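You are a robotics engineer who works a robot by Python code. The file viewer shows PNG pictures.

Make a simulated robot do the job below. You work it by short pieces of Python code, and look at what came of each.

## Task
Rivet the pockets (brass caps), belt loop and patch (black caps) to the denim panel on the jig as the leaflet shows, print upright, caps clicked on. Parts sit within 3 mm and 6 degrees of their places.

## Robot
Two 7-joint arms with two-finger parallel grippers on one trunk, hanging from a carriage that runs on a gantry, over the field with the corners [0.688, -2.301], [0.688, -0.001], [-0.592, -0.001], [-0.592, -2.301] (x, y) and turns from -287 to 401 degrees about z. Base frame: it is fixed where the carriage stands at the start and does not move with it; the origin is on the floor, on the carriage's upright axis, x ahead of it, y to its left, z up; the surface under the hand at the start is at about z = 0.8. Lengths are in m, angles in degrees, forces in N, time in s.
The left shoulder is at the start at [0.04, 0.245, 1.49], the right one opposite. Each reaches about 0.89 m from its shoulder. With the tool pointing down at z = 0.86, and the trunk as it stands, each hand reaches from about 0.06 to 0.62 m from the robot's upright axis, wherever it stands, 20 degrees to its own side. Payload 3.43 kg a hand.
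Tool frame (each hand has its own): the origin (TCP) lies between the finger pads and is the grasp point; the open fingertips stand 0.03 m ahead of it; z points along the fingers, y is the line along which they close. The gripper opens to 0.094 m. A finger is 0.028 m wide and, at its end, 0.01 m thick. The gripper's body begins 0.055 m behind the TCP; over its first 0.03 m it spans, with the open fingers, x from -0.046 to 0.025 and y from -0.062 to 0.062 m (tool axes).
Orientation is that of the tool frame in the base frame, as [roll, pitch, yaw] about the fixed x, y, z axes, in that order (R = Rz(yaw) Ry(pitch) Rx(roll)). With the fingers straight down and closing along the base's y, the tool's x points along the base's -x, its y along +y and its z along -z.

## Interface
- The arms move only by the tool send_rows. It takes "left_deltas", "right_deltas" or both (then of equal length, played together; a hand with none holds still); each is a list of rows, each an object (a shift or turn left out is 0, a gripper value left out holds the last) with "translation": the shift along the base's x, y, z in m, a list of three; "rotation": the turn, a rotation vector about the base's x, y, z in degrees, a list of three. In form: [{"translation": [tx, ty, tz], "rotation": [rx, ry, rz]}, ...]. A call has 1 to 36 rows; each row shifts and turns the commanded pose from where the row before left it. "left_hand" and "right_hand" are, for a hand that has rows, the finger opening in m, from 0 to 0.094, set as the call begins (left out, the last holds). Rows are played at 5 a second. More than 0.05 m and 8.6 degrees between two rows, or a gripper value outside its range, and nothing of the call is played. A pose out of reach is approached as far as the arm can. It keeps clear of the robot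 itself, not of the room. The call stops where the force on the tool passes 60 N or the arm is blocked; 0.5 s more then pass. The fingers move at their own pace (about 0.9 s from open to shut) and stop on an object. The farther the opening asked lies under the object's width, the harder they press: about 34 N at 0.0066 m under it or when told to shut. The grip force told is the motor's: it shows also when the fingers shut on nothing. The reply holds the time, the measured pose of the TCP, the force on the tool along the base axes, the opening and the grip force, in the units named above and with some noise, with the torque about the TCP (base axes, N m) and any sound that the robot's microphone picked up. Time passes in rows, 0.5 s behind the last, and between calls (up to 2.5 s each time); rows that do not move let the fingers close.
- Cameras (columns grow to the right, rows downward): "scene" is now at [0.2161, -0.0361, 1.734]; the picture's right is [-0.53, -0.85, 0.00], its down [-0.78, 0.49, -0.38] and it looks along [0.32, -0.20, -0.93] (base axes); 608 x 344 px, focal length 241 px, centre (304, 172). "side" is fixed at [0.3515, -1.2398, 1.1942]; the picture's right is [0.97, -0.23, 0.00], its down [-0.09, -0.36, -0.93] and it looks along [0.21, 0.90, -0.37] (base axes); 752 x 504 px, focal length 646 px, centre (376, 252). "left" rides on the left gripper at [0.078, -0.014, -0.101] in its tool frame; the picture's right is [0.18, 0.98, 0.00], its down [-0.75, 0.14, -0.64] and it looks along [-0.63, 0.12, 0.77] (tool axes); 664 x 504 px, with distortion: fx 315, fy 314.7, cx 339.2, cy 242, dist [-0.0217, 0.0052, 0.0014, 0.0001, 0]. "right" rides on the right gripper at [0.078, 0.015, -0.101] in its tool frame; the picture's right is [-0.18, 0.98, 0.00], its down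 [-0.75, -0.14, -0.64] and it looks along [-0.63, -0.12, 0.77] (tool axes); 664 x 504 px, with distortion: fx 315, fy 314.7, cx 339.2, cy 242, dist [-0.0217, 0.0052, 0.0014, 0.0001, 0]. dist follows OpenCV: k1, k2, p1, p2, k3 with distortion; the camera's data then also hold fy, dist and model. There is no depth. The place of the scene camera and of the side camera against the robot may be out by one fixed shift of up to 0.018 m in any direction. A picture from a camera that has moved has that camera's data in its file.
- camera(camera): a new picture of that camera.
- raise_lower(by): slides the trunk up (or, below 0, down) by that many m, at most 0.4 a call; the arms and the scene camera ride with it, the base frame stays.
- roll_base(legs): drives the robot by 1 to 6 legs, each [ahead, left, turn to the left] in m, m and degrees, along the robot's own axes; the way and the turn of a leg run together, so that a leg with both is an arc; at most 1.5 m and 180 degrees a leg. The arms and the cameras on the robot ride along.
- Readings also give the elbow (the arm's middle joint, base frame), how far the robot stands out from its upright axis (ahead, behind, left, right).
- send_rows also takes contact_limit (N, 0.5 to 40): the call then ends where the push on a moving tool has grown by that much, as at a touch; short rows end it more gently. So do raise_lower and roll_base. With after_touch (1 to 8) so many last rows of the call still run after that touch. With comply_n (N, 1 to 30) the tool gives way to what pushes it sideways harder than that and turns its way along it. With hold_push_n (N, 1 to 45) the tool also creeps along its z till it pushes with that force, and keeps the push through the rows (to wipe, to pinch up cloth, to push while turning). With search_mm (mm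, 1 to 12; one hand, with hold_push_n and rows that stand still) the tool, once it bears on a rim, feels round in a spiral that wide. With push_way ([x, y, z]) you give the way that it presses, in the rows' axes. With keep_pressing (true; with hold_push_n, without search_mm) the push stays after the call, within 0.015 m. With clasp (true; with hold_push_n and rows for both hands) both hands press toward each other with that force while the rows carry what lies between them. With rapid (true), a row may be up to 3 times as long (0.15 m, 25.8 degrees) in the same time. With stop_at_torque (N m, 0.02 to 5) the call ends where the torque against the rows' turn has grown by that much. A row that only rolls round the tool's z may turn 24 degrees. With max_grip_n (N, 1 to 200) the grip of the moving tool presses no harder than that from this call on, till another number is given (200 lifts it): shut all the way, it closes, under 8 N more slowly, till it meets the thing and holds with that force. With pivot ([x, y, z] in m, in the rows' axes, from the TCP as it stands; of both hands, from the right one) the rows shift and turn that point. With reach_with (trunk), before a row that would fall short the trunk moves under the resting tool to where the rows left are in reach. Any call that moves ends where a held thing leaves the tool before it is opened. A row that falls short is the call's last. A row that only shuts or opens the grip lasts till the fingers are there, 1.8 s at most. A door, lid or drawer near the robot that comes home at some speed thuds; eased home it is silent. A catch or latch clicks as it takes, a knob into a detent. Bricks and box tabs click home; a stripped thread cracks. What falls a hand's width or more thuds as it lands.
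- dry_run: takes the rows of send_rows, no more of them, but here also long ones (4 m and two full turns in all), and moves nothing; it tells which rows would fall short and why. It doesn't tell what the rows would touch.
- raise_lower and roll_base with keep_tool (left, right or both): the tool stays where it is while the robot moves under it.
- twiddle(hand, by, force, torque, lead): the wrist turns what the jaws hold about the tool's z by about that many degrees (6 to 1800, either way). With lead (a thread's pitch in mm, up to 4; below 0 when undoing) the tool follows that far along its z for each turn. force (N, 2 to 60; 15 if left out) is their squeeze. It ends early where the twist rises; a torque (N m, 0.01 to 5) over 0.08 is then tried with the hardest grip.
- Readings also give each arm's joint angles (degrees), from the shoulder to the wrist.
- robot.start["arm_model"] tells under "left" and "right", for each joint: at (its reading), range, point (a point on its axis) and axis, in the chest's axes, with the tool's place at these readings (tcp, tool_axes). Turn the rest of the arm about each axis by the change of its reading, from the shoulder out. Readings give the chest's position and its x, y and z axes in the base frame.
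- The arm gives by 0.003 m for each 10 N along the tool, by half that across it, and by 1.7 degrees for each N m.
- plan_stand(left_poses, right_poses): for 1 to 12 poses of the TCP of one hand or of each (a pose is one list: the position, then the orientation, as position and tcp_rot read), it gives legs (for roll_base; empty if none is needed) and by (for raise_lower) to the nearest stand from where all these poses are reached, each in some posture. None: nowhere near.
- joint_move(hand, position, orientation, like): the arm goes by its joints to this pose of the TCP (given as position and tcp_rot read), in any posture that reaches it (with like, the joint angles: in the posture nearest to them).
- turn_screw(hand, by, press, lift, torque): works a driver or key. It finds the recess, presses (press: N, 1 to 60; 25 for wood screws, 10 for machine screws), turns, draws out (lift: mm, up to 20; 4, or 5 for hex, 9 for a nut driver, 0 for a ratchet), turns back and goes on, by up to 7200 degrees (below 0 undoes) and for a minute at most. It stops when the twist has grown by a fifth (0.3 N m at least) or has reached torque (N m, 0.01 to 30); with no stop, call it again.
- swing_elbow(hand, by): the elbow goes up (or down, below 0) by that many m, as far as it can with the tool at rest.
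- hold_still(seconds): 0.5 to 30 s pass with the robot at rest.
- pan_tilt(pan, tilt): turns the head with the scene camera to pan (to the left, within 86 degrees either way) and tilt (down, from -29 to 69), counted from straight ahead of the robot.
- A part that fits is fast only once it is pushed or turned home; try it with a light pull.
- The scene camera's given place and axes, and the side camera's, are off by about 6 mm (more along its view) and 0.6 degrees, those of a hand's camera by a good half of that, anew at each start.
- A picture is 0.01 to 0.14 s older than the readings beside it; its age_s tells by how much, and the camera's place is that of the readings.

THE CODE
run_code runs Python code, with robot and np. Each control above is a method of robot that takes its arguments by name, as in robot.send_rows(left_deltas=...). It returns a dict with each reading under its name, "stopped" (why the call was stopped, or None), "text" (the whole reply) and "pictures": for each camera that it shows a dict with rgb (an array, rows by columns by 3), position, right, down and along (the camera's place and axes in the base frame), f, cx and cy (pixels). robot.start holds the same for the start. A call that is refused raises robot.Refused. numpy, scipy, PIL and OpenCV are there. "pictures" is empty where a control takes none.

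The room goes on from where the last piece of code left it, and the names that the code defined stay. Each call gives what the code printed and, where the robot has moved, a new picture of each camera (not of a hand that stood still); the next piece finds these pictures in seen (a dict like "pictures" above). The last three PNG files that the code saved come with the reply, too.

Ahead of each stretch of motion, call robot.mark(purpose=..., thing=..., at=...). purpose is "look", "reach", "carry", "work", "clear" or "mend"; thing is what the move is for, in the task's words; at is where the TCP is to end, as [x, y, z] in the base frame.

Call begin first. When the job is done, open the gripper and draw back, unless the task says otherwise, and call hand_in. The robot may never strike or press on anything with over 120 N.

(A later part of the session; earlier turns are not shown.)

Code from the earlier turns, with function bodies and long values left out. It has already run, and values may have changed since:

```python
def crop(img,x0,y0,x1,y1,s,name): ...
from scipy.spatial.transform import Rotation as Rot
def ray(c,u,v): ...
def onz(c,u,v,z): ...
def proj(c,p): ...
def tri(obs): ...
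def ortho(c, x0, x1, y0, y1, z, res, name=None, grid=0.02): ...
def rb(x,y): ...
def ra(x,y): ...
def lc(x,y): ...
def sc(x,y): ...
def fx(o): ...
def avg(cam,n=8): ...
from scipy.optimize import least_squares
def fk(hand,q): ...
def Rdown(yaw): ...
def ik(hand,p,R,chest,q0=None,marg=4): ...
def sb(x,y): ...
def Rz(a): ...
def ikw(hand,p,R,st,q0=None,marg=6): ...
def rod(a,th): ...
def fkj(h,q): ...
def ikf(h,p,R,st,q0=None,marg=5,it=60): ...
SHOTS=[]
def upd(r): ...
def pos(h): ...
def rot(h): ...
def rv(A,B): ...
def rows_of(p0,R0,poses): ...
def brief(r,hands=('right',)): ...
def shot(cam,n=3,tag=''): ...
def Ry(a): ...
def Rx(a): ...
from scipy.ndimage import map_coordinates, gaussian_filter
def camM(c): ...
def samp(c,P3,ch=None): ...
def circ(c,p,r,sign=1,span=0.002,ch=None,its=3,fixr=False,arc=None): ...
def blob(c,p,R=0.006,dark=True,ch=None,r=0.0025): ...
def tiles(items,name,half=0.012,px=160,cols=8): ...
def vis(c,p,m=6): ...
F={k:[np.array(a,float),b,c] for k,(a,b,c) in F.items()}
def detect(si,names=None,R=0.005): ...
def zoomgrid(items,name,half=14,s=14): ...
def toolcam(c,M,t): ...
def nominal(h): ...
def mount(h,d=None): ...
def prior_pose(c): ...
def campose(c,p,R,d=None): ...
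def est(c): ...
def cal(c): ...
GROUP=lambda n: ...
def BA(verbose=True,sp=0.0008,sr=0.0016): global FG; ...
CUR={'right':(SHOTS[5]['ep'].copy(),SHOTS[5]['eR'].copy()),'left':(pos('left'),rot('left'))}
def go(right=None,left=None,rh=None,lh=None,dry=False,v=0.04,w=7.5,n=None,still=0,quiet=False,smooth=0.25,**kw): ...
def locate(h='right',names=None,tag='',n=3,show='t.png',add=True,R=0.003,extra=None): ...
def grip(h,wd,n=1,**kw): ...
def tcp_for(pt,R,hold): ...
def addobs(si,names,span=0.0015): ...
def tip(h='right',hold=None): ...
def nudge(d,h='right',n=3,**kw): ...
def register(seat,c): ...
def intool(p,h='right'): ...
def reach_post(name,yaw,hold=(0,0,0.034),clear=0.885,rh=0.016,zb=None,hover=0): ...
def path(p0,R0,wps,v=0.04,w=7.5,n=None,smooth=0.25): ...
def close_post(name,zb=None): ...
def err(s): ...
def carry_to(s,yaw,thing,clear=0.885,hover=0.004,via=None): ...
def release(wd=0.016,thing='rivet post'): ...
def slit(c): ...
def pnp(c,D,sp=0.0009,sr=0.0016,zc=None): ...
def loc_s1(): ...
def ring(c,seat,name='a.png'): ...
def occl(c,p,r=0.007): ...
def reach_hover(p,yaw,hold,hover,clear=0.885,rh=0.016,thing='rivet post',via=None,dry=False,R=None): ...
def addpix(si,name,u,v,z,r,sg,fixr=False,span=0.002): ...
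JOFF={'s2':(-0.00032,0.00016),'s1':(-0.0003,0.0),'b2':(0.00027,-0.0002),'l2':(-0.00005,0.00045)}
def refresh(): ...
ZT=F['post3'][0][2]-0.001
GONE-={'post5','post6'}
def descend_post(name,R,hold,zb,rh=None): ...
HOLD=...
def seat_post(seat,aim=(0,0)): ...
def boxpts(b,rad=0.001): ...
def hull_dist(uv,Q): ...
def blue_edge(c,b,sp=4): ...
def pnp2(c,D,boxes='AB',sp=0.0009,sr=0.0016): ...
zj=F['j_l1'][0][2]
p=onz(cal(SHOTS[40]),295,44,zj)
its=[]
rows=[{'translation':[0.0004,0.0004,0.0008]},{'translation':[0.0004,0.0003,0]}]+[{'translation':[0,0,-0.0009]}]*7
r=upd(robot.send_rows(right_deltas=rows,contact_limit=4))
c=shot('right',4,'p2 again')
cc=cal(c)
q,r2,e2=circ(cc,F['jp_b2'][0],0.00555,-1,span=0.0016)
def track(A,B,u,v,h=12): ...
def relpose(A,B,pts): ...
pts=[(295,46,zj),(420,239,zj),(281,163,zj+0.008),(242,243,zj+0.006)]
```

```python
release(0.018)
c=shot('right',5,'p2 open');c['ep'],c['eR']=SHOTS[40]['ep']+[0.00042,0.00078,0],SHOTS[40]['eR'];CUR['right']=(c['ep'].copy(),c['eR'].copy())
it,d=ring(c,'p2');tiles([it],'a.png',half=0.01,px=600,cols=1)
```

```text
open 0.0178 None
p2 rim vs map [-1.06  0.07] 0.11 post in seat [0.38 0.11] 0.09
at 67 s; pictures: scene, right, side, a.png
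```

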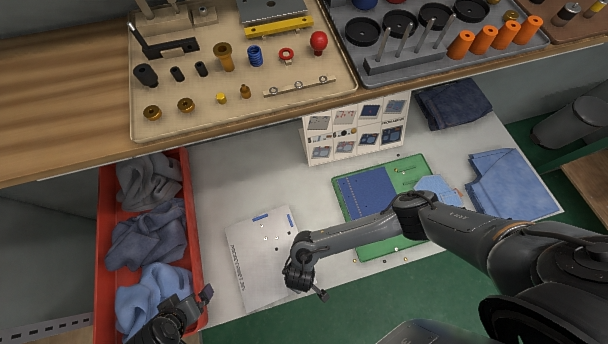

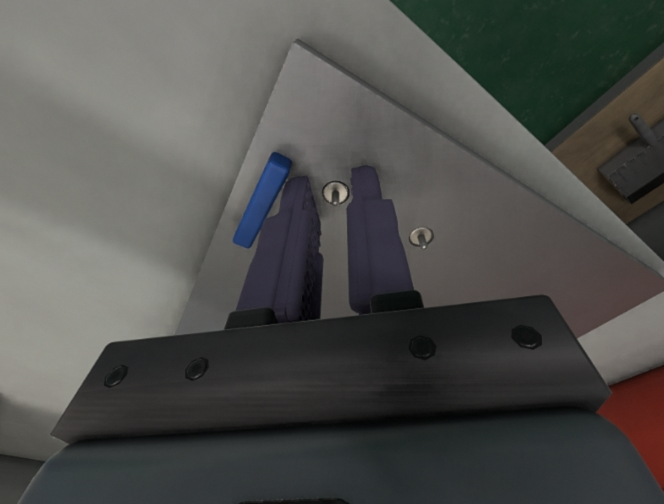

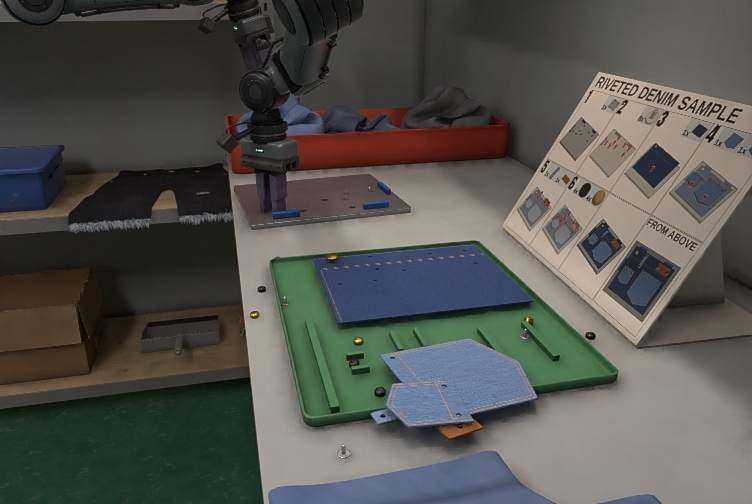

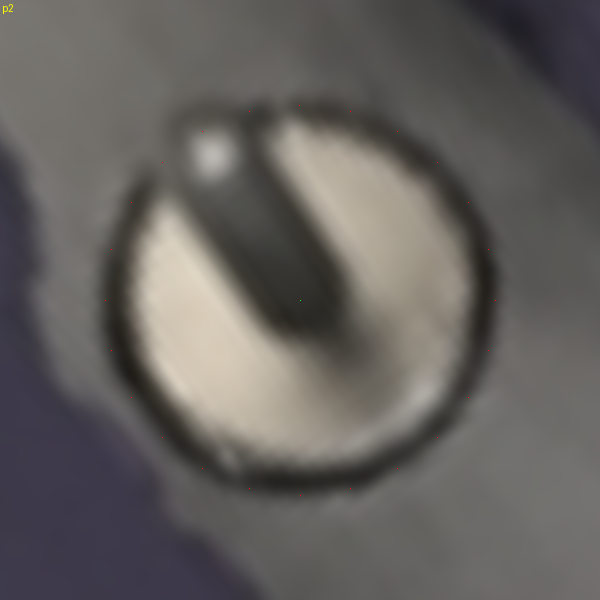

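```python
JOFF['p2']=(0.00035,0.0001);F['jp_p2']=[None,0.00555,-1];refresh();GONE.add('j_p2')
ZF=ZT+0.0033
p=F['post6'][0].copy();p[2]=ZF
reach_hover(p,0,(0.009,0,0.034),0.022,clear=0.88)
c=locate(tag='over post6')
cc=cal(c);ortho(cc,0.35,0.45,-0.53,-0.39,0.8045,0.000125,'a.png',grid=0.01)
```

```text
right t 69.9 p [0.4119, -0.4675, 0.8599] rot [179.9, 0.1, 180.0] F [0.1, 1.0, -0.2] w 0.0159 g 0.1 q [4.7, 70.0, -82.7, 108.4, -14.5, -37.9, 112.1]
   read-cmd [-0.2 -0.4  0.1] [ 0.1 -0.1  0. ] elbow [0.4189, -0.6693, 1.3463]
loc 43 [ 0.4125 -0.4672  0.8594] vs read [ 0.5 -0.2 -0.4] vs cmd [ 0.4  -0.12 -0.37] [ 0.08 -0.07 -0.06] {'post6': 0.04, 'bigh1': 0.08, 'smh1': 0.04}
at 70 s; pictures: scene, right, side, t.png, a.png
```

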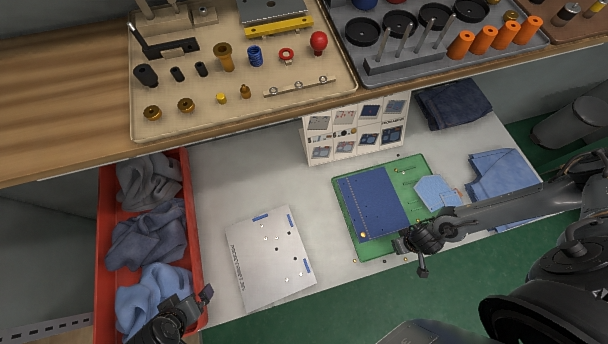

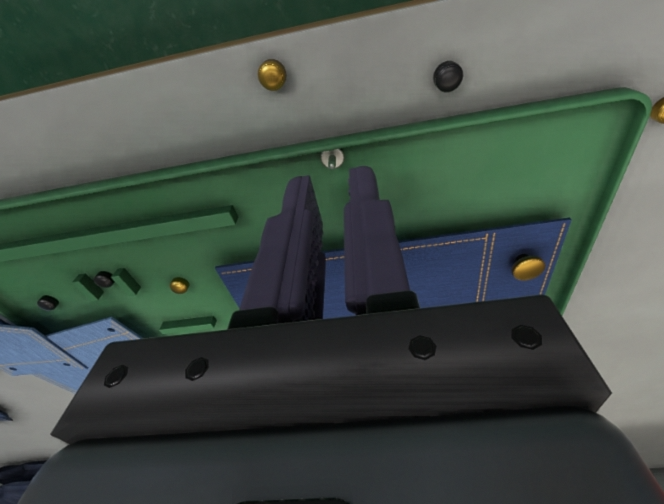

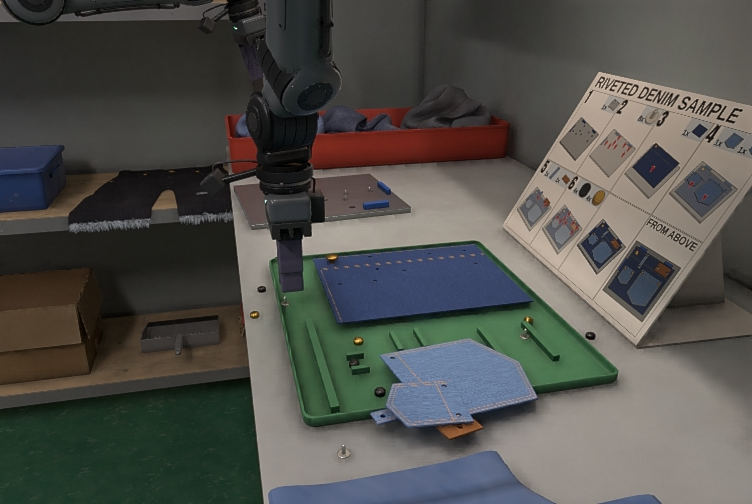

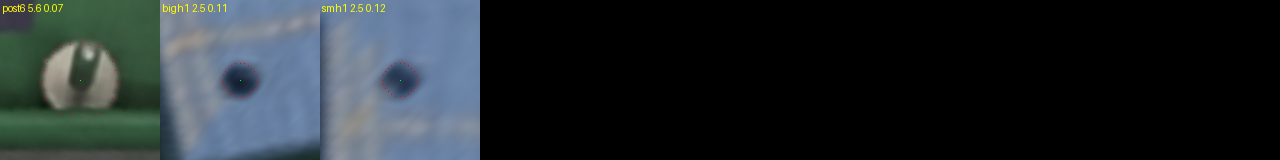

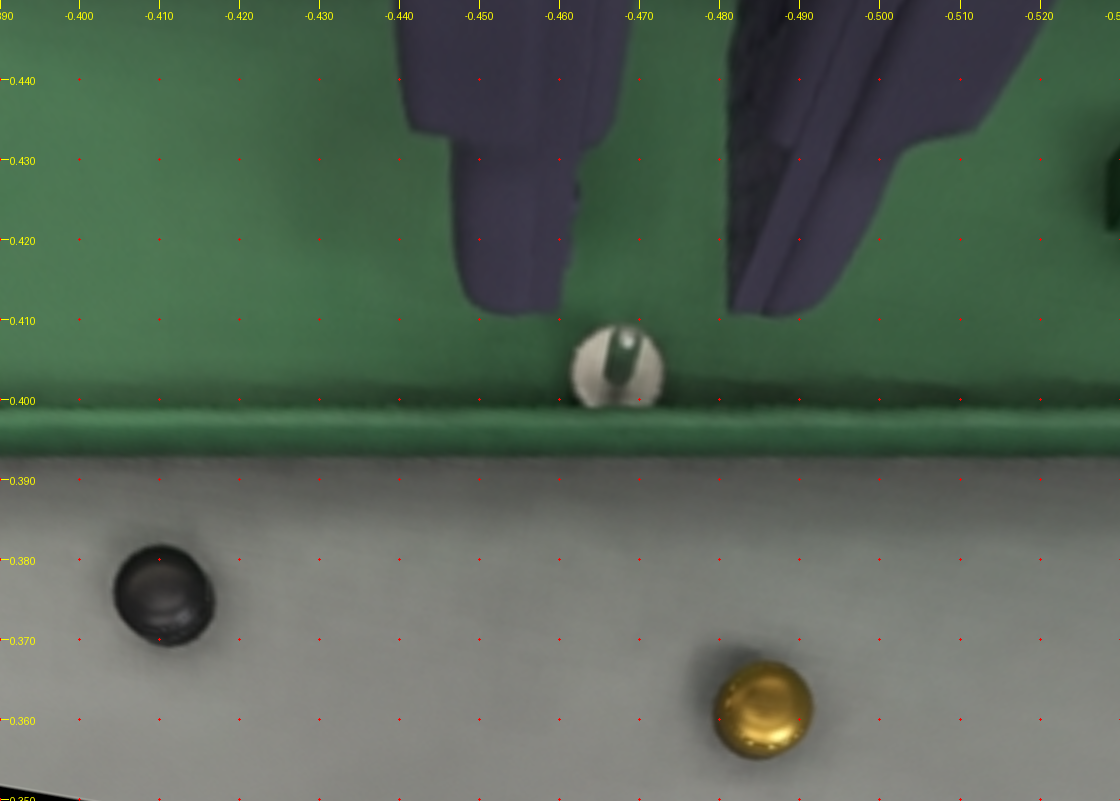

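```python
c,q=descend_post('post6',CUR['right'][1],(0.009,0,0.034),ZF)
h=intool(F['post6'][0]);print(h)
if 0.031<h[2]<0.035 and abs(h[1])<0.0025 and 0.007<h[0]<0.0105:
    HOLD=close_post('post6',zb=ZF);slit(SHOTS[-1])
```

```text
right t 71.0 p [0.4122, -0.4654, 0.8374] rot [179.9, 0.1, -179.9] F [-0.5, 0.0, -0.8] w 0.0159 g 0.1 q [4.2, 67.0, -82.8, 104.0, -13.4, -36.6, 110.9]
   read-cmd [ 0.1  1.7 -0.4] [ 0.02 -0.03  0.16] elbow [0.4156, -0.6632, 1.3307]
loc 44 [ 0.412  -0.4661  0.838 ] vs read [-0.5 -0.4  0.1] vs cmd [-0.09  1.03  0.19] [ 0.01 -0.09  0.04] {'smh1': 0.03}
post map [ 8.96 -1.03 32.63] seen [ 9.18 -0.75 32.63] 0.08
[ 0.00896136 -0.00102758  0.03263016]
right t 72.4 p [0.4123, -0.4654, 0.8374] rot [179.9, 0.1, -179.9] F [-0.2, 0.6, 0.0] w 0.0022 g 33.8 q [4.3, 67.0, -82.8, 104.0, -13.4, -36.6, 110.9]
loc 45 [ 0.4121 -0.4661  0.838 ] vs read [-0.4 -0.4  0.1] vs cmd [0.14 0.   0.06] [-0. -0.  0.] {'smh1': 0.03}
hold [ 9.11 -1.03 34.23]
{168: 67, 169: 50, 170: 36, 171: 40, 172: 44, 173: 45, 174: 44, 175: 41, 176: 39, 177: 39, 178: 40, 179: 40, 180: 41, 181: 43, 182: 46, 183: 50, 184: 50, 185: 50, 186: 54, 187: 76, 188: 81, 189: 76, 190: 72, 191: 63, 192: 41, 193: 40, 194: 43, 195: 45, 196: 45, 197: 51, 198: 58, 199: 54}
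at 72 s; pictures: scene, right, side, a.png, b.png
```

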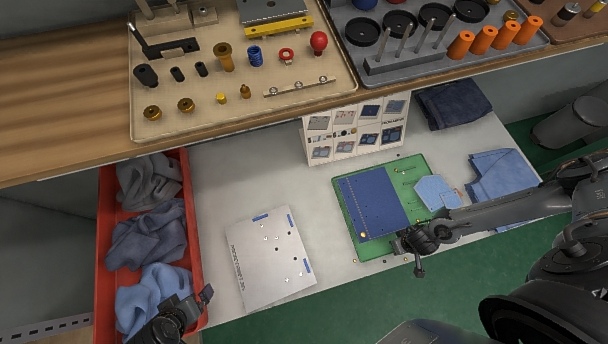

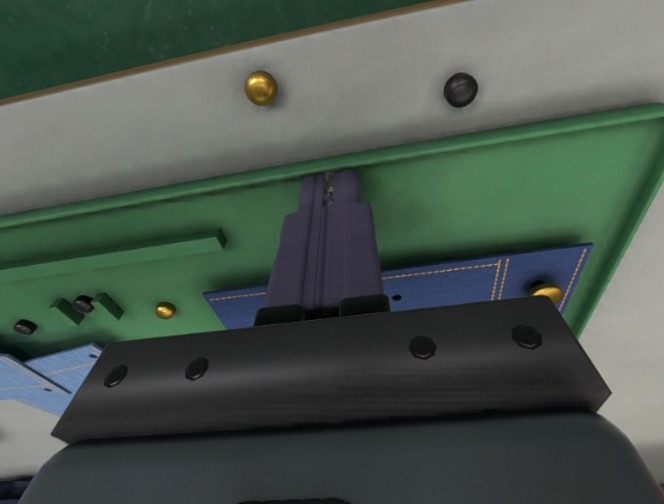

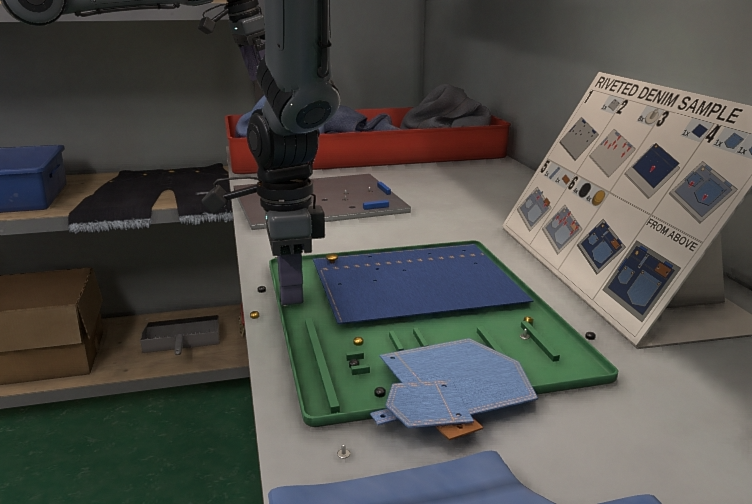

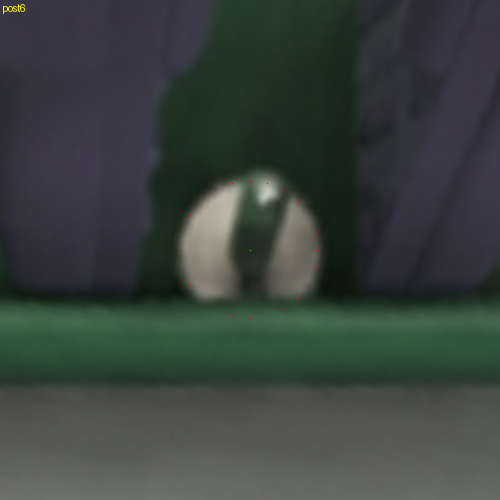

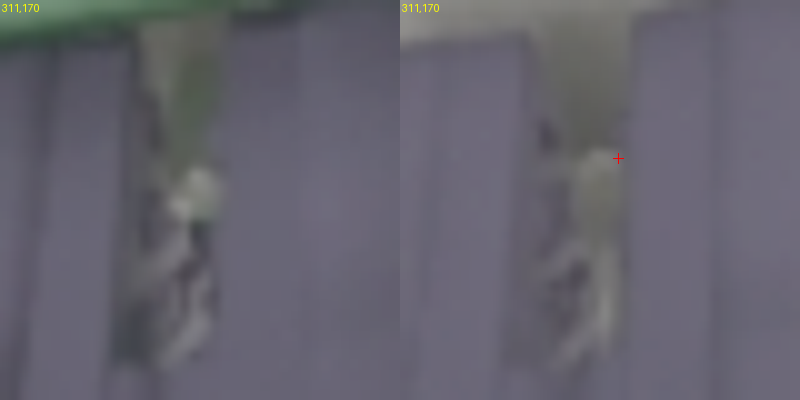

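```python
HOLD[0]=0.0092
c=carry_to(F['j_p1'][0],45,'rivet post 6 to its jig seat',clear=0.88,hover=0.006)
tc=toolcam(c,*mount('right'))
th=np.radians(np.arange(0,360,30));M=proj(tc,HOLD+np.stack([0.0055*np.cos(th),0.0055*np.sin(th),0*th-0.0012],-1))
zoomgrid([(c['rgb'],331,180,M)],'b.png',half=22,s=14)
```

```text
right t 75.5 p [0.4827, -0.0973, 0.8522] rot [180.0, -0.3, -135.2] F [0.2, -0.6, -0.9] w 0.0027 g 14.9 q [29.5, 14.5, -81.6, 78.9, -60.2, -53.0, 105.5]
   read-cmd [1.5 0.3 0. ] [-0.21  0.21 -0.2 ] elbow [0.4947, -0.3866, 1.1969]
loc 46 [ 0.4825 -0.0971  0.8525] vs read [-0.1  0.2  0.7] vs cmd [1.29 0.46 0.34] [-0.23  0.15 -0.22] {'j_l1': 0.06, 'jp_b2': 0.03, 'jp_p2': 0.06}
err [1.17 0.34 6.38]
at 76 s; pictures: scene, right, side, b.png
```

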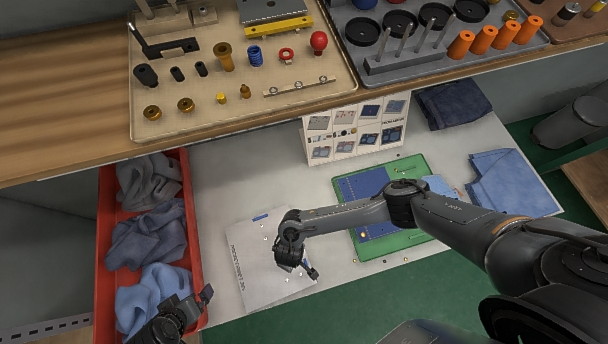

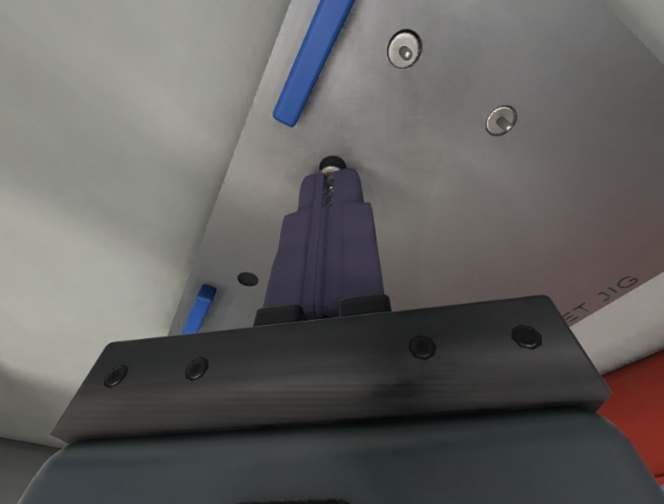

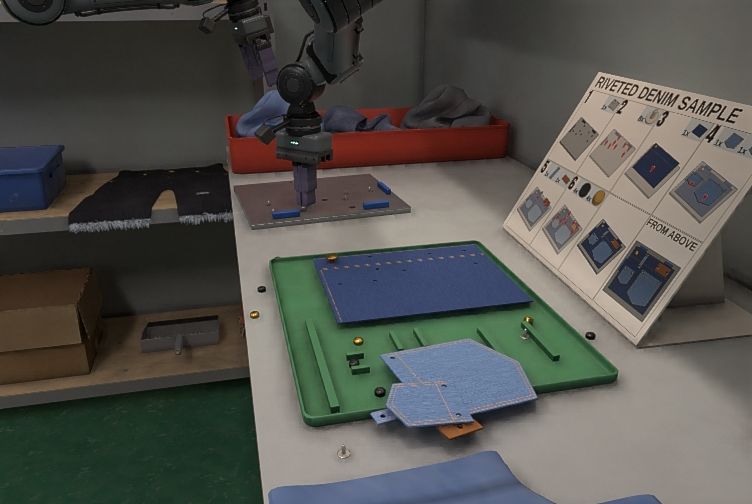

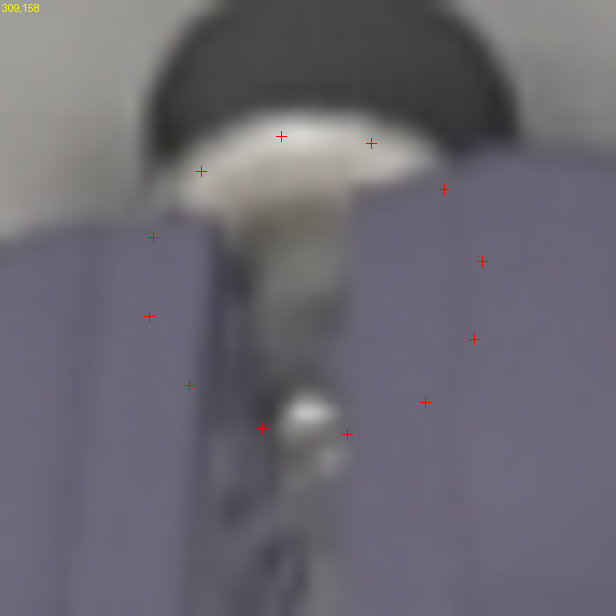

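```python
HOLD[0]=0.00935
e=seat_post('p1')
c=SHOTS[-1];zoomgrid([(c['rgb'],331,180,[])],'b.png',half=22,s=14)
```

```text
loc 47 [ 0.4811 -0.0972  0.8498] vs read [ 0.7 -0.3 -0.1] vs cmd [-0.55  0.19  0.72] [ 0.01  0.02 -0.  ] {'j_l1': 0.01, 'jp_b2': 0.04, 'jp_p2': 0.01}
err [-0.4   0.23  3.72]
stopped in row 6 (right hand): the force on the tool changed by as much as was asked; the commanded pose now lies on the row's line, as far along as the tool got [-0.3, 0.3, 0.1]
loc 48 [ 0.481  -0.0977  0.8435] vs read [ 0.4 -1.  -0.3] vs cmd [ 0.9  -0.37  0.35] [-0.01 -0.01 -0.01] {'j_l1': 0.05, 'jp_b2': 0.09, 'jp_p2': 0.08}
err [-0.49 -0.29 -2.65]
at 78 s; pictures: scene, right, side, b.png
```

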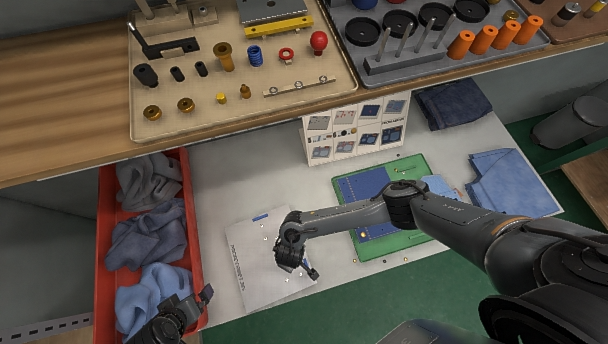

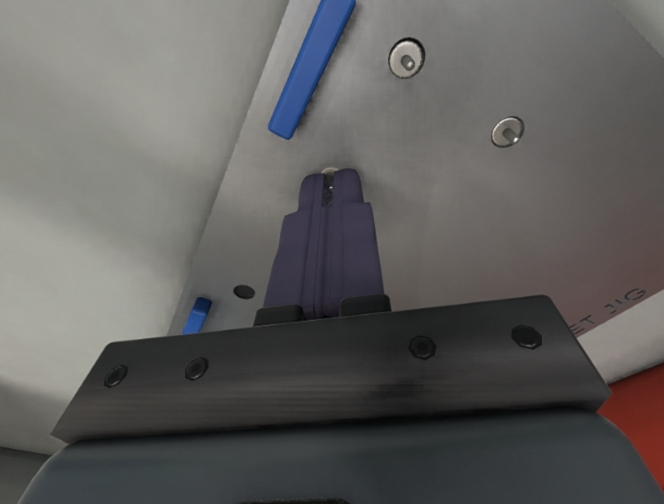

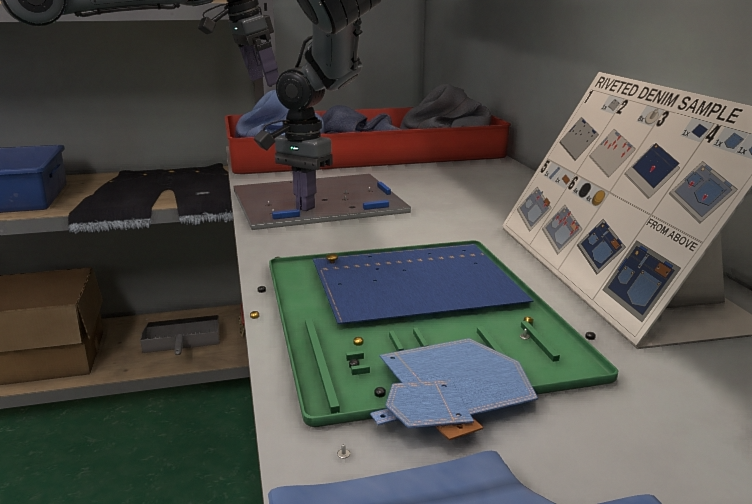

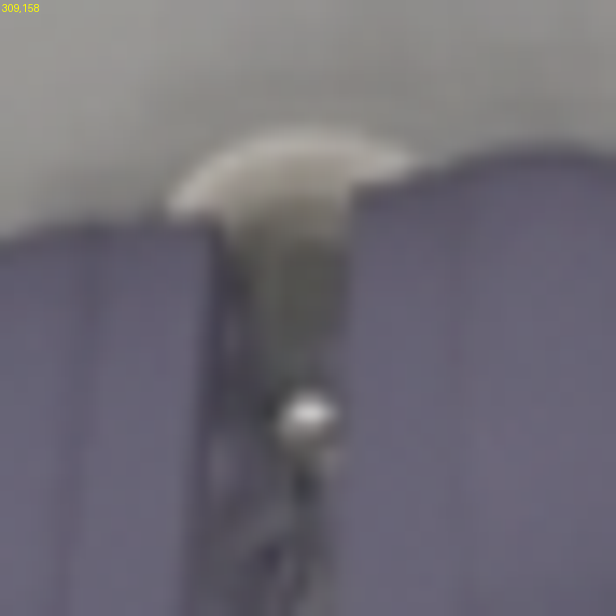

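```python
HOLD=np.array([0.00975,0,0.0334]);s=F['j_p1'][0];e=err(s);print(e)
d=-e[:2]*0.9
r=upd(robot.send_rows(right_deltas=[{'translation':[d[0]/2,d[1]/2,0.0007]},{'translation':[d[0]/2,d[1]/2,-0.0005]}]));brief(r)
c=locate(tag='p1 centred',show=None);e=err(s);print(np.round(e*1e3,2))
zoomgrid([(c['rgb'],331,180,[])],'b.png',half=22,s=14)
```

```text
[-0.00077588 -0.00056437 -0.00182228]
right t 78.7 p [0.4805, -0.0966, 0.8441] rot [180.0, -0.3, -135.2] F [-0.4, 0.8, -0.1] w 0.0027 g 15.0 q [29.2, 14.1, -82.3, 77.4, -58.0, -52.5, 103.7]
loc 49 [ 0.4813 -0.0968  0.8439] vs read [ 0.1 -0.1 -0.1] vs cmd [0.3  0.91 0.49] [ 0.01 -0.02 -0.01] {'j_l1': 0.06, 'jp_b2': 0.05, 'jp_p2': 0.07}
[-0.46  0.35 -1.34]
at 79 s; pictures: scene, side, b.png
```

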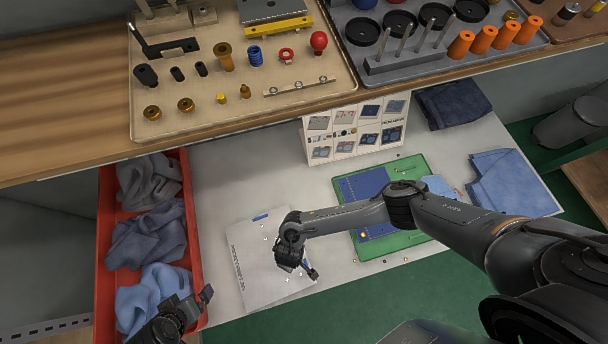

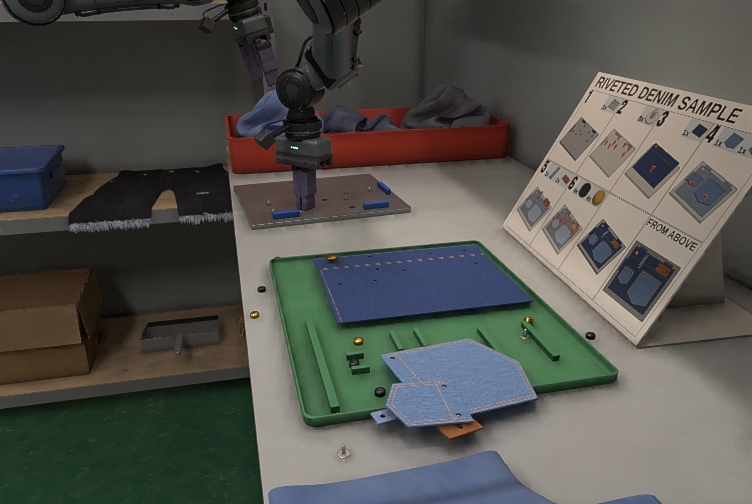

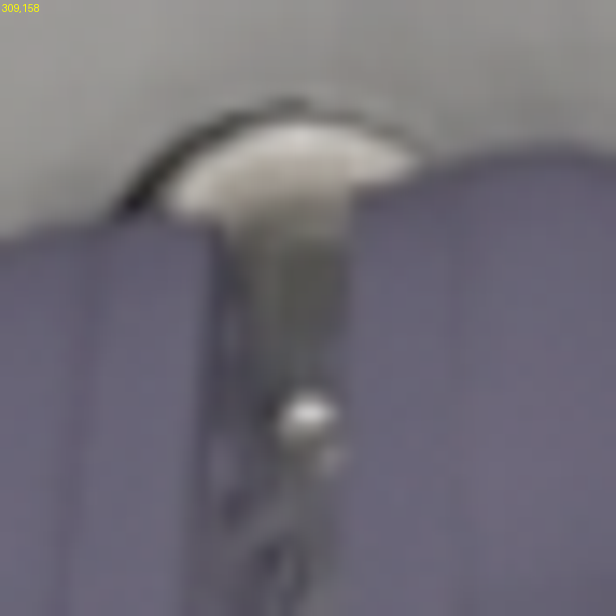

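```python
d=-e[:2]
r=upd(robot.send_rows(right_deltas=[{'translation':[d[0]/2,d[1]/2,0.0004]},{'translation':[d[0]/2,d[1]/2,-0.0006]}]));brief(r)
c=locate(tag='p1 centred',show=None);e=err(s);print(np.round(e*1e3,2))
if np.linalg.norm(e[:2])<0.0005:
    release(0.018);c=locate(tag='p1 open',show=None,names=[k for k in F if k!='j_p1'])
    its=[]
    for k in('p1','p2','b2'): it,d=ring(c,k);its.append(it)
    tiles(its,'a.png',half=0.01,px=400,cols=3)
```

```text
right t 79.2 p [0.4799, -0.0969, 0.8446] rot [179.9, -0.3, -135.2] F [0.3, -0.1, 0.6] w 0.0027 g 14.7 q [29.3, 14.1, -82.4, 77.2, -57.8, -52.3, 103.6]
loc 50 [ 0.4819 -0.097   0.8434] vs read [ 0.6  0.1 -1.2] vs cmd [ 0.59 -0.21 -0.53] [0.07 0.02 0.01] {'j_l1': 0.02, 'jp_b2': 0.12, 'jp_p2': 0.09}
[ 0.12  0.18 -1.87]
open 0.0177 None
loc 51 [ 0.4822 -0.097   0.8434] vs read [ 0.8  0.1 -1.1] vs cmd [ 0.27 -0.06 -0.07] [-0.  0. -0.] {'jp_b2': 0.12, 'jp_p2': 0.09}
p1 rim vs map [-0.14 -0.03] 0.06 post in seat [0.24 0.1 ] 0.06
p2 rim vs map [0.01 0.03] 0.03 post in seat [0.35 0.01] 0.07
b2 rim vs map [ 0.11 -0.21] 0.11 post in seat [-0.04 -0.19] 0.08
at 80 s; pictures: scene, right, side, a.png
```

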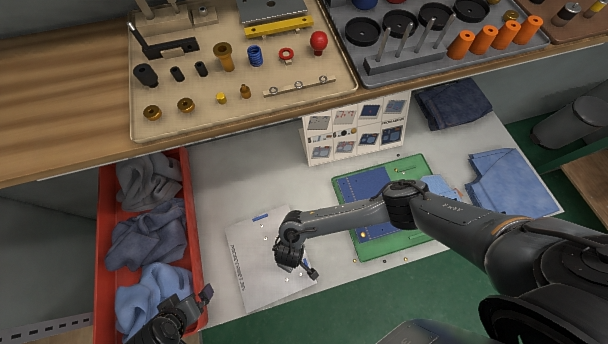

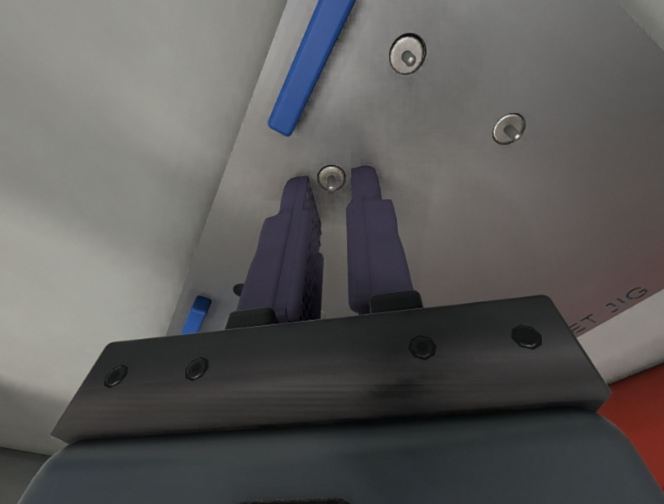

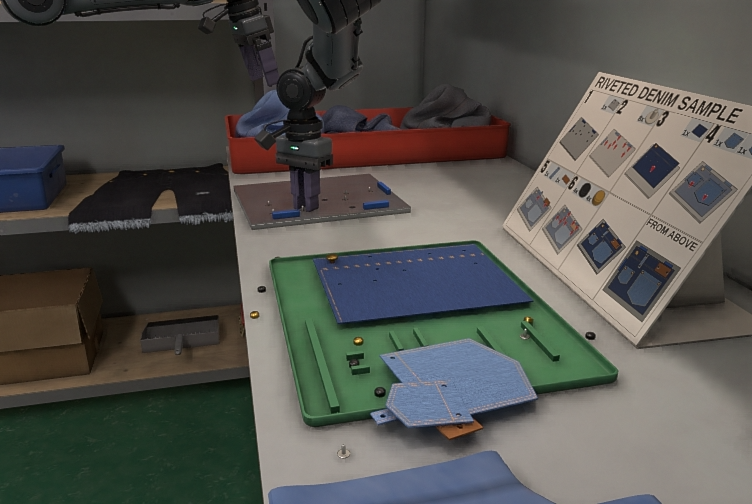

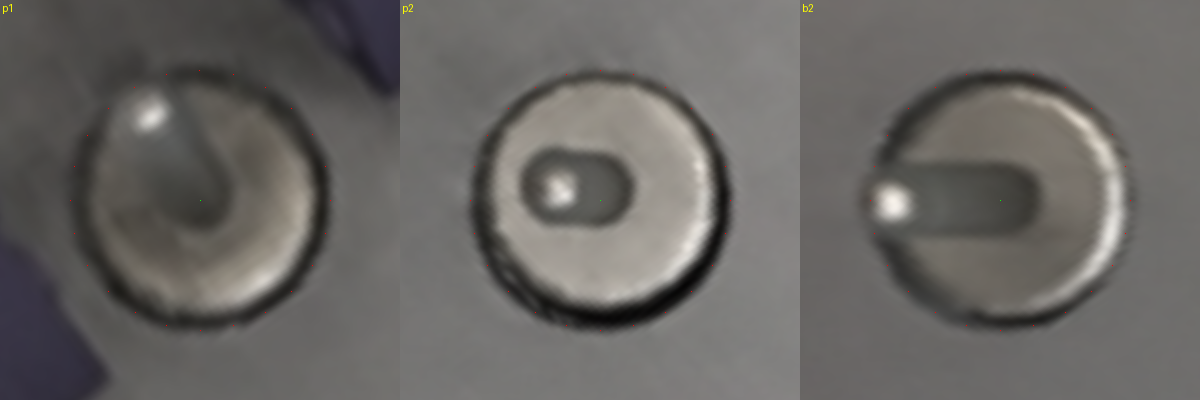

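```python
JOFF['p1']=(0.0002,0.00012);F['jp_p1']=[None,0.00555,-1];JOFF['p2']=(0.00045,0.00005);JOFF['b2']=(0,-0.0002);refresh();GONE.add('j_p1')
ZF=ZT+0.004
p=F['post8'][0].copy();p[2]=ZT
reach_hover(p,90,(0.008,0,0.034),0.03,clear=0.885,dry=True)
reach_hover(p,90,(0.008,0,0.034),0.03,clear=0.885)
c=locate(tag='over post8',n=5)
crop(c['rgb'],0,60,400,340,3.5,'a.png')
```

```text
22 every row is in reach
right t 84.2 p [0.4217, -0.7685, 0.8648] rot [-179.8, 0.3, -90.1] F [-0.3, 0.6, 0.2] w 0.0156 g 0.1 q [8.7, 81.4, -101.9, 74.8, 3.3, 6.8, 17.9]
   read-cmd [-2.4 -0.3  0.3] [ 0.3 -0.2 -0.1] elbow [0.412, -0.6976, 1.4097]
loc 52 [ 0.4229 -0.7692  0.8643] vs read [ 0.3  0.  -0.5] vs cmd [-1.18 -0.98 -0.21] [ 0.24 -0.21 -0.14] {'smh1': 0.14, 'smh2': 0.1}
at 84 s; pictures: scene, right, side, t.png, a.png
```

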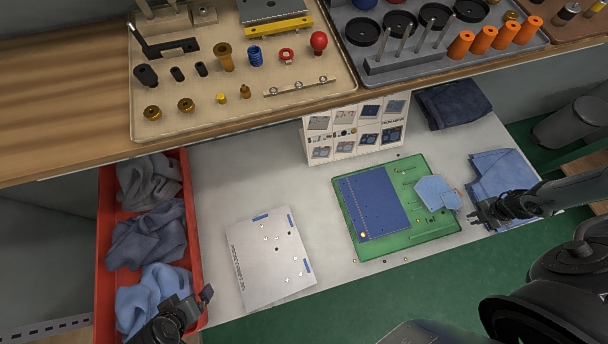

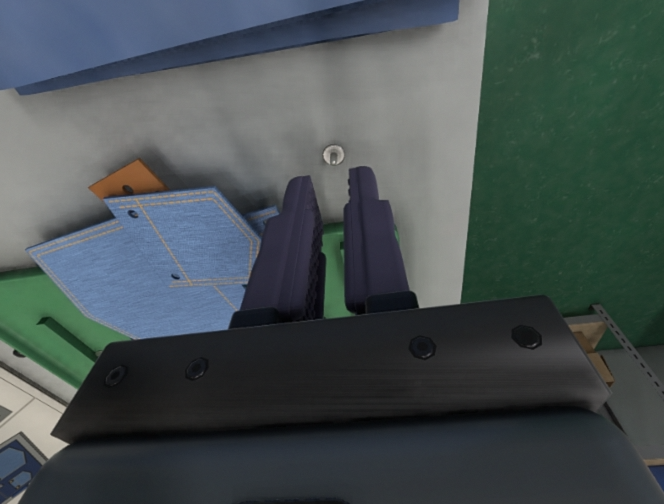

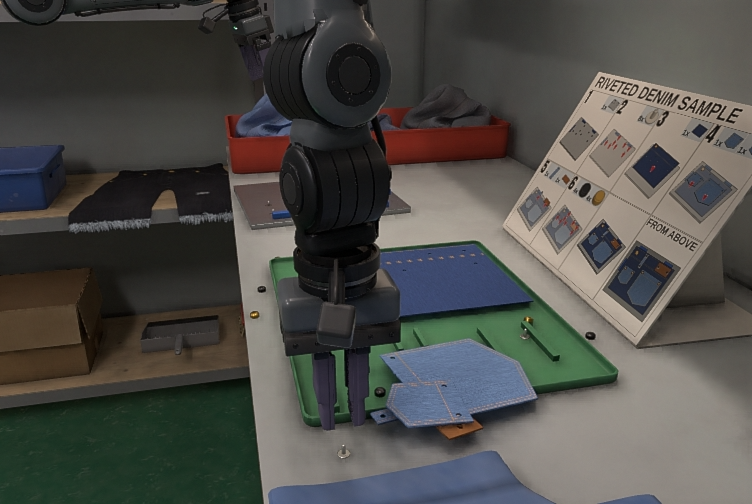

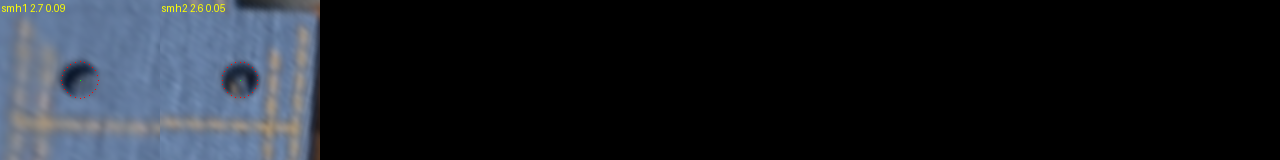

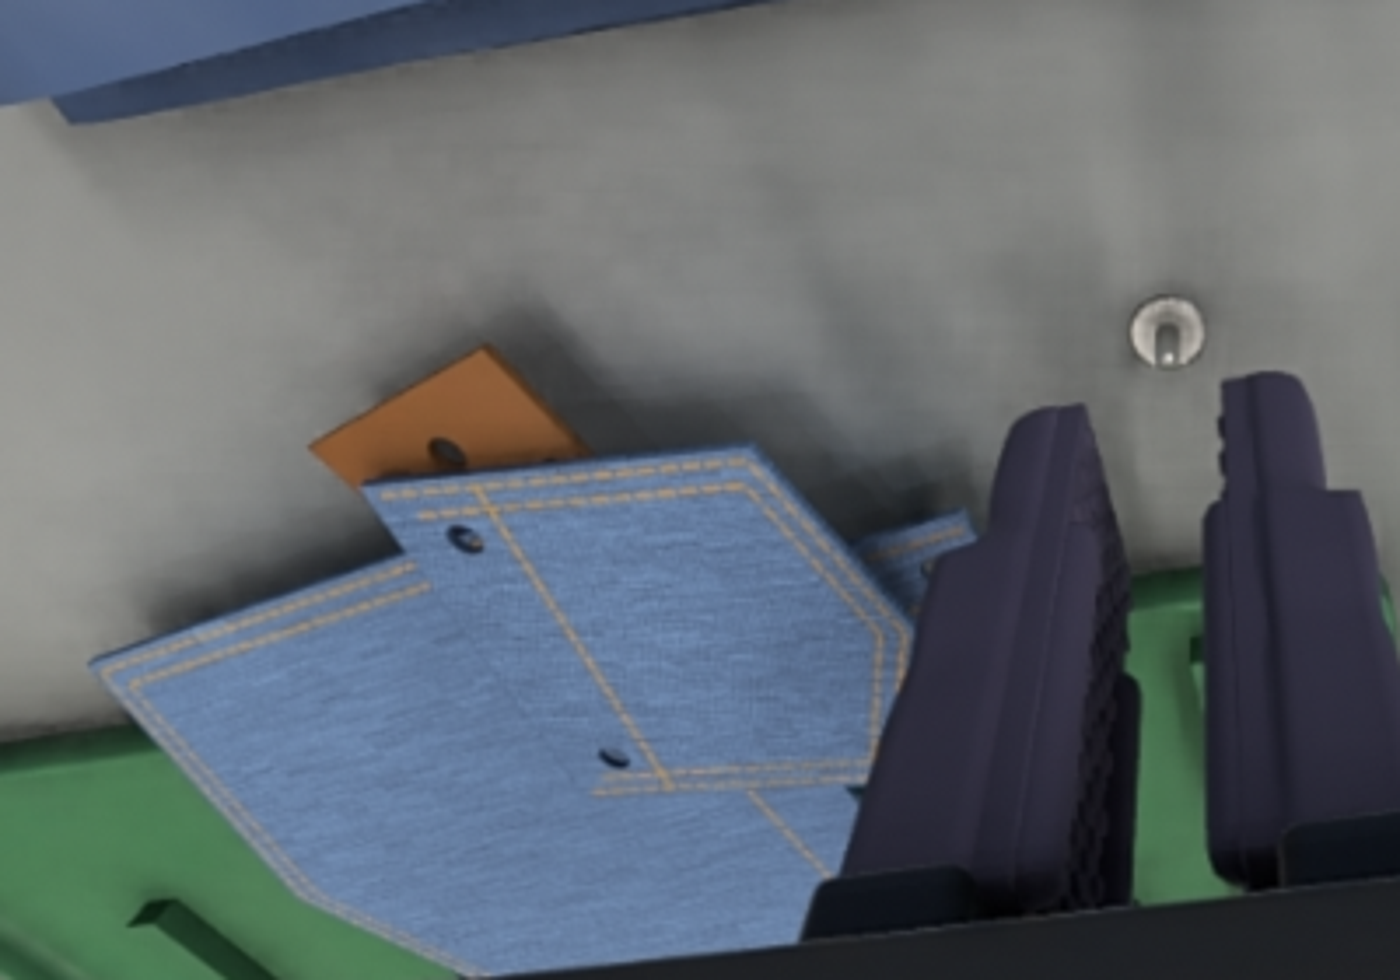

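```python
its=[addpix(52,'post8',333.5,155,ZT+0.001,0.0055,0),addpix(52,'path1',127.3,188.5,0.8175,0.0026,1,span=0.0015)]
F['post8'][0]=its[0][1].copy();GONE.discard('post8');GONE.add('path1')
c,q=descend_post('post8',CUR['right'][1],(0.008,0,0.034),ZT)
h=intool(q)
if 0.0312<h[2]<0.035 and abs(h[1])<0.0025 and 0.005<h[0]<0.0105:
    F['post8'][0]=q.copy();HOLD=close_post('post8',zb=ZT)
```

```text
52 post8 [ 0.4231 -0.7758  0.8015] 5.41 0.06
52 path1 [ 0.5305 -0.7841  0.8175] 2.72 0.05
right t 85.6 p [0.4226, -0.7672, 0.8339] rot [-179.8, 0.3, -90.1] F [-0.1, -0.4, 1.1] w 0.0156 g 0.1 q [10.7, 75.4, -106.3, 67.7, 5.4, 8.0, 20.5]
   read-cmd [-0.4  0.8 -0.6] [0.06 0.01 0.04] elbow [0.4182, -0.6865, 1.374]
loc 53 [ 0.4237 -0.7674  0.8344] vs read [ 0.8 -0.3 -0.1] vs cmd [ 0.73  0.54 -0.1 ] [-0.01 -0.    0.01] {'smh1': 0.24, 'smh2': 0.2}
post map [ 8.53  0.73 32.9 ] seen [ 8.55  0.94 32.9 ] 0.1
right t 86.8 p [0.4229, -0.7671, 0.8356] rot [-179.8, 0.3, -90.1] F [-0.8, -0.2, 0.5] w 0.0029 g 14.0 q [10.8, 75.6, -106.3, 68.0, 5.4, 7.9, 20.4]
loc 54 [ 0.4231 -0.768   0.8355] vs read [-0.6  0.2  0.1] vs cmd [-0.62 -0.59  1.14] [-0.02 -0.08  0.03] {'smh1': 0.28, 'smh2': 0.64, 'looph1': 0.3}
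hold [ 7.95  0.38 35.04]
at 87 s; pictures: scene, right, side, a.png, b.png
```

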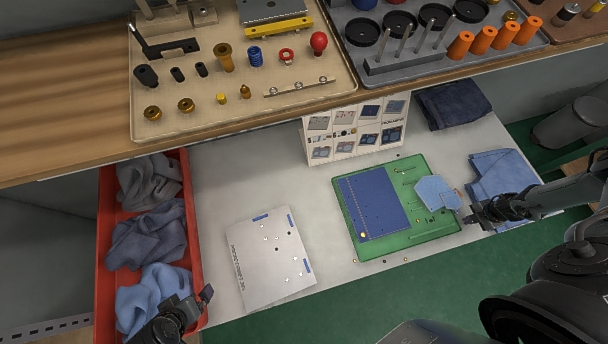

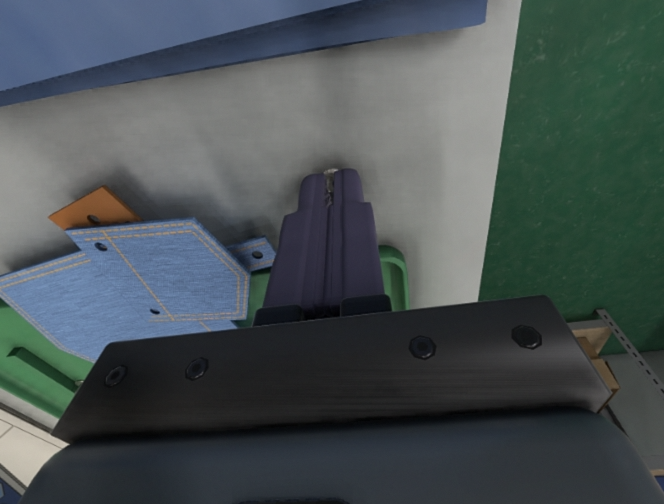

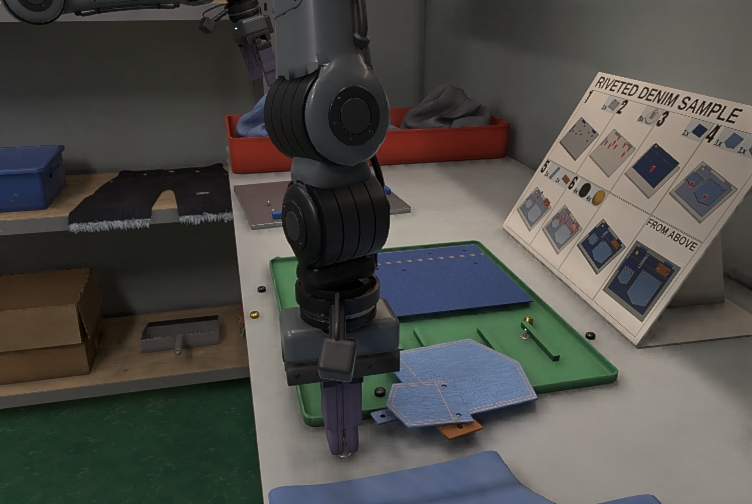

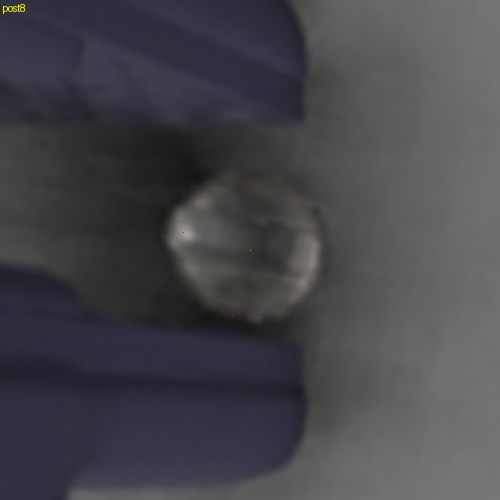

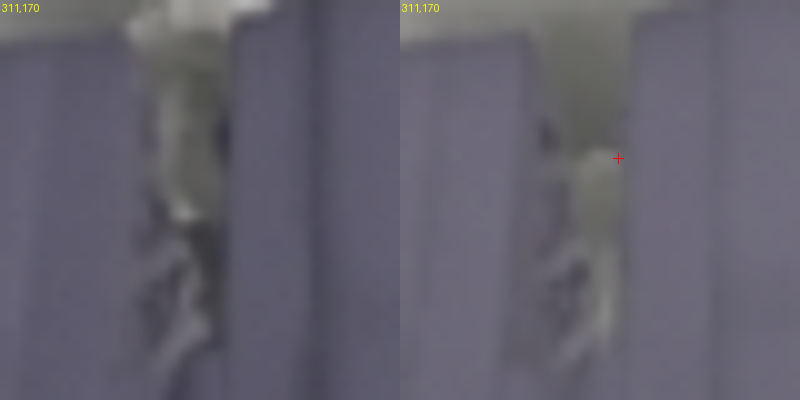

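```python
c=carry_to(F['j_b1'][0],90,'rivet post 7 to its jig seat',clear=0.885,hover=0.006)
tc=toolcam(c,*mount('right'))
def flm(H): return proj(tc,H+np.stack([0.0055*np.cos(th),0.0055*np.sin(th),0*th],-1))
zoomgrid([(c['rgb'],331,180,flm(HOLD)),(SHOTS[46]['rgb'],331,180,flm(np.array([0.00975,0,0.0334])))],'b.png',half=22,s=14)
its=[]
for k in('p1','b2','l2','s2','s1'):
    if vis(cal(c),F['j_'+k][0],15) and not occl(c,F['j_'+k][0]): it,d=ring(c,k);its.append(it)
tiles(its,'a.png',half=0.01,px=300,cols=4)
```

```text
right t 91.9 p [0.527, -0.0382, 0.8509] rot [179.8, -0.1, -89.6] F [0.2, -1.1, -0.8] w 0.0029 g 15.3 q [37.8, 4.1, -85.7, 63.2, -59.7, -44.2, 59.8]
   read-cmd [ 2.1  1.3 -2.1] [-0.1  0.2  0.4] elbow [0.5216, -0.3149, 1.219]
loc 55 [ 0.5263 -0.0393  0.8516] vs read [-0.1 -0.4  0.7] vs cmd [ 1.41  0.18 -1.34] [-0.12  0.26  0.22] {'j_l1': 0.1, 'jp_l2': 0.3, 'jp_s2': 0.09, 'jp_s1': 0.35, 'jp_b2': 0.09}
err [1.28 0.11 4.68]
b2 rim vs map [-0.12 -0.08] 0.07 post in seat [ 0.16 -0.18] 0.06
l2 rim vs map [-0.03  0.14] 0.11 post in seat [0.03 0.28] 0.11
s2 rim vs map [0.07 0.02] 0.11 post in seat [-0.36  0.12] 0.1
s1 rim vs map [0.54 0.41] 0.14 post in seat [-0.5  -0.21] 0.08
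at 92 s; pictures: scene, right, side, b.png, a.png
```

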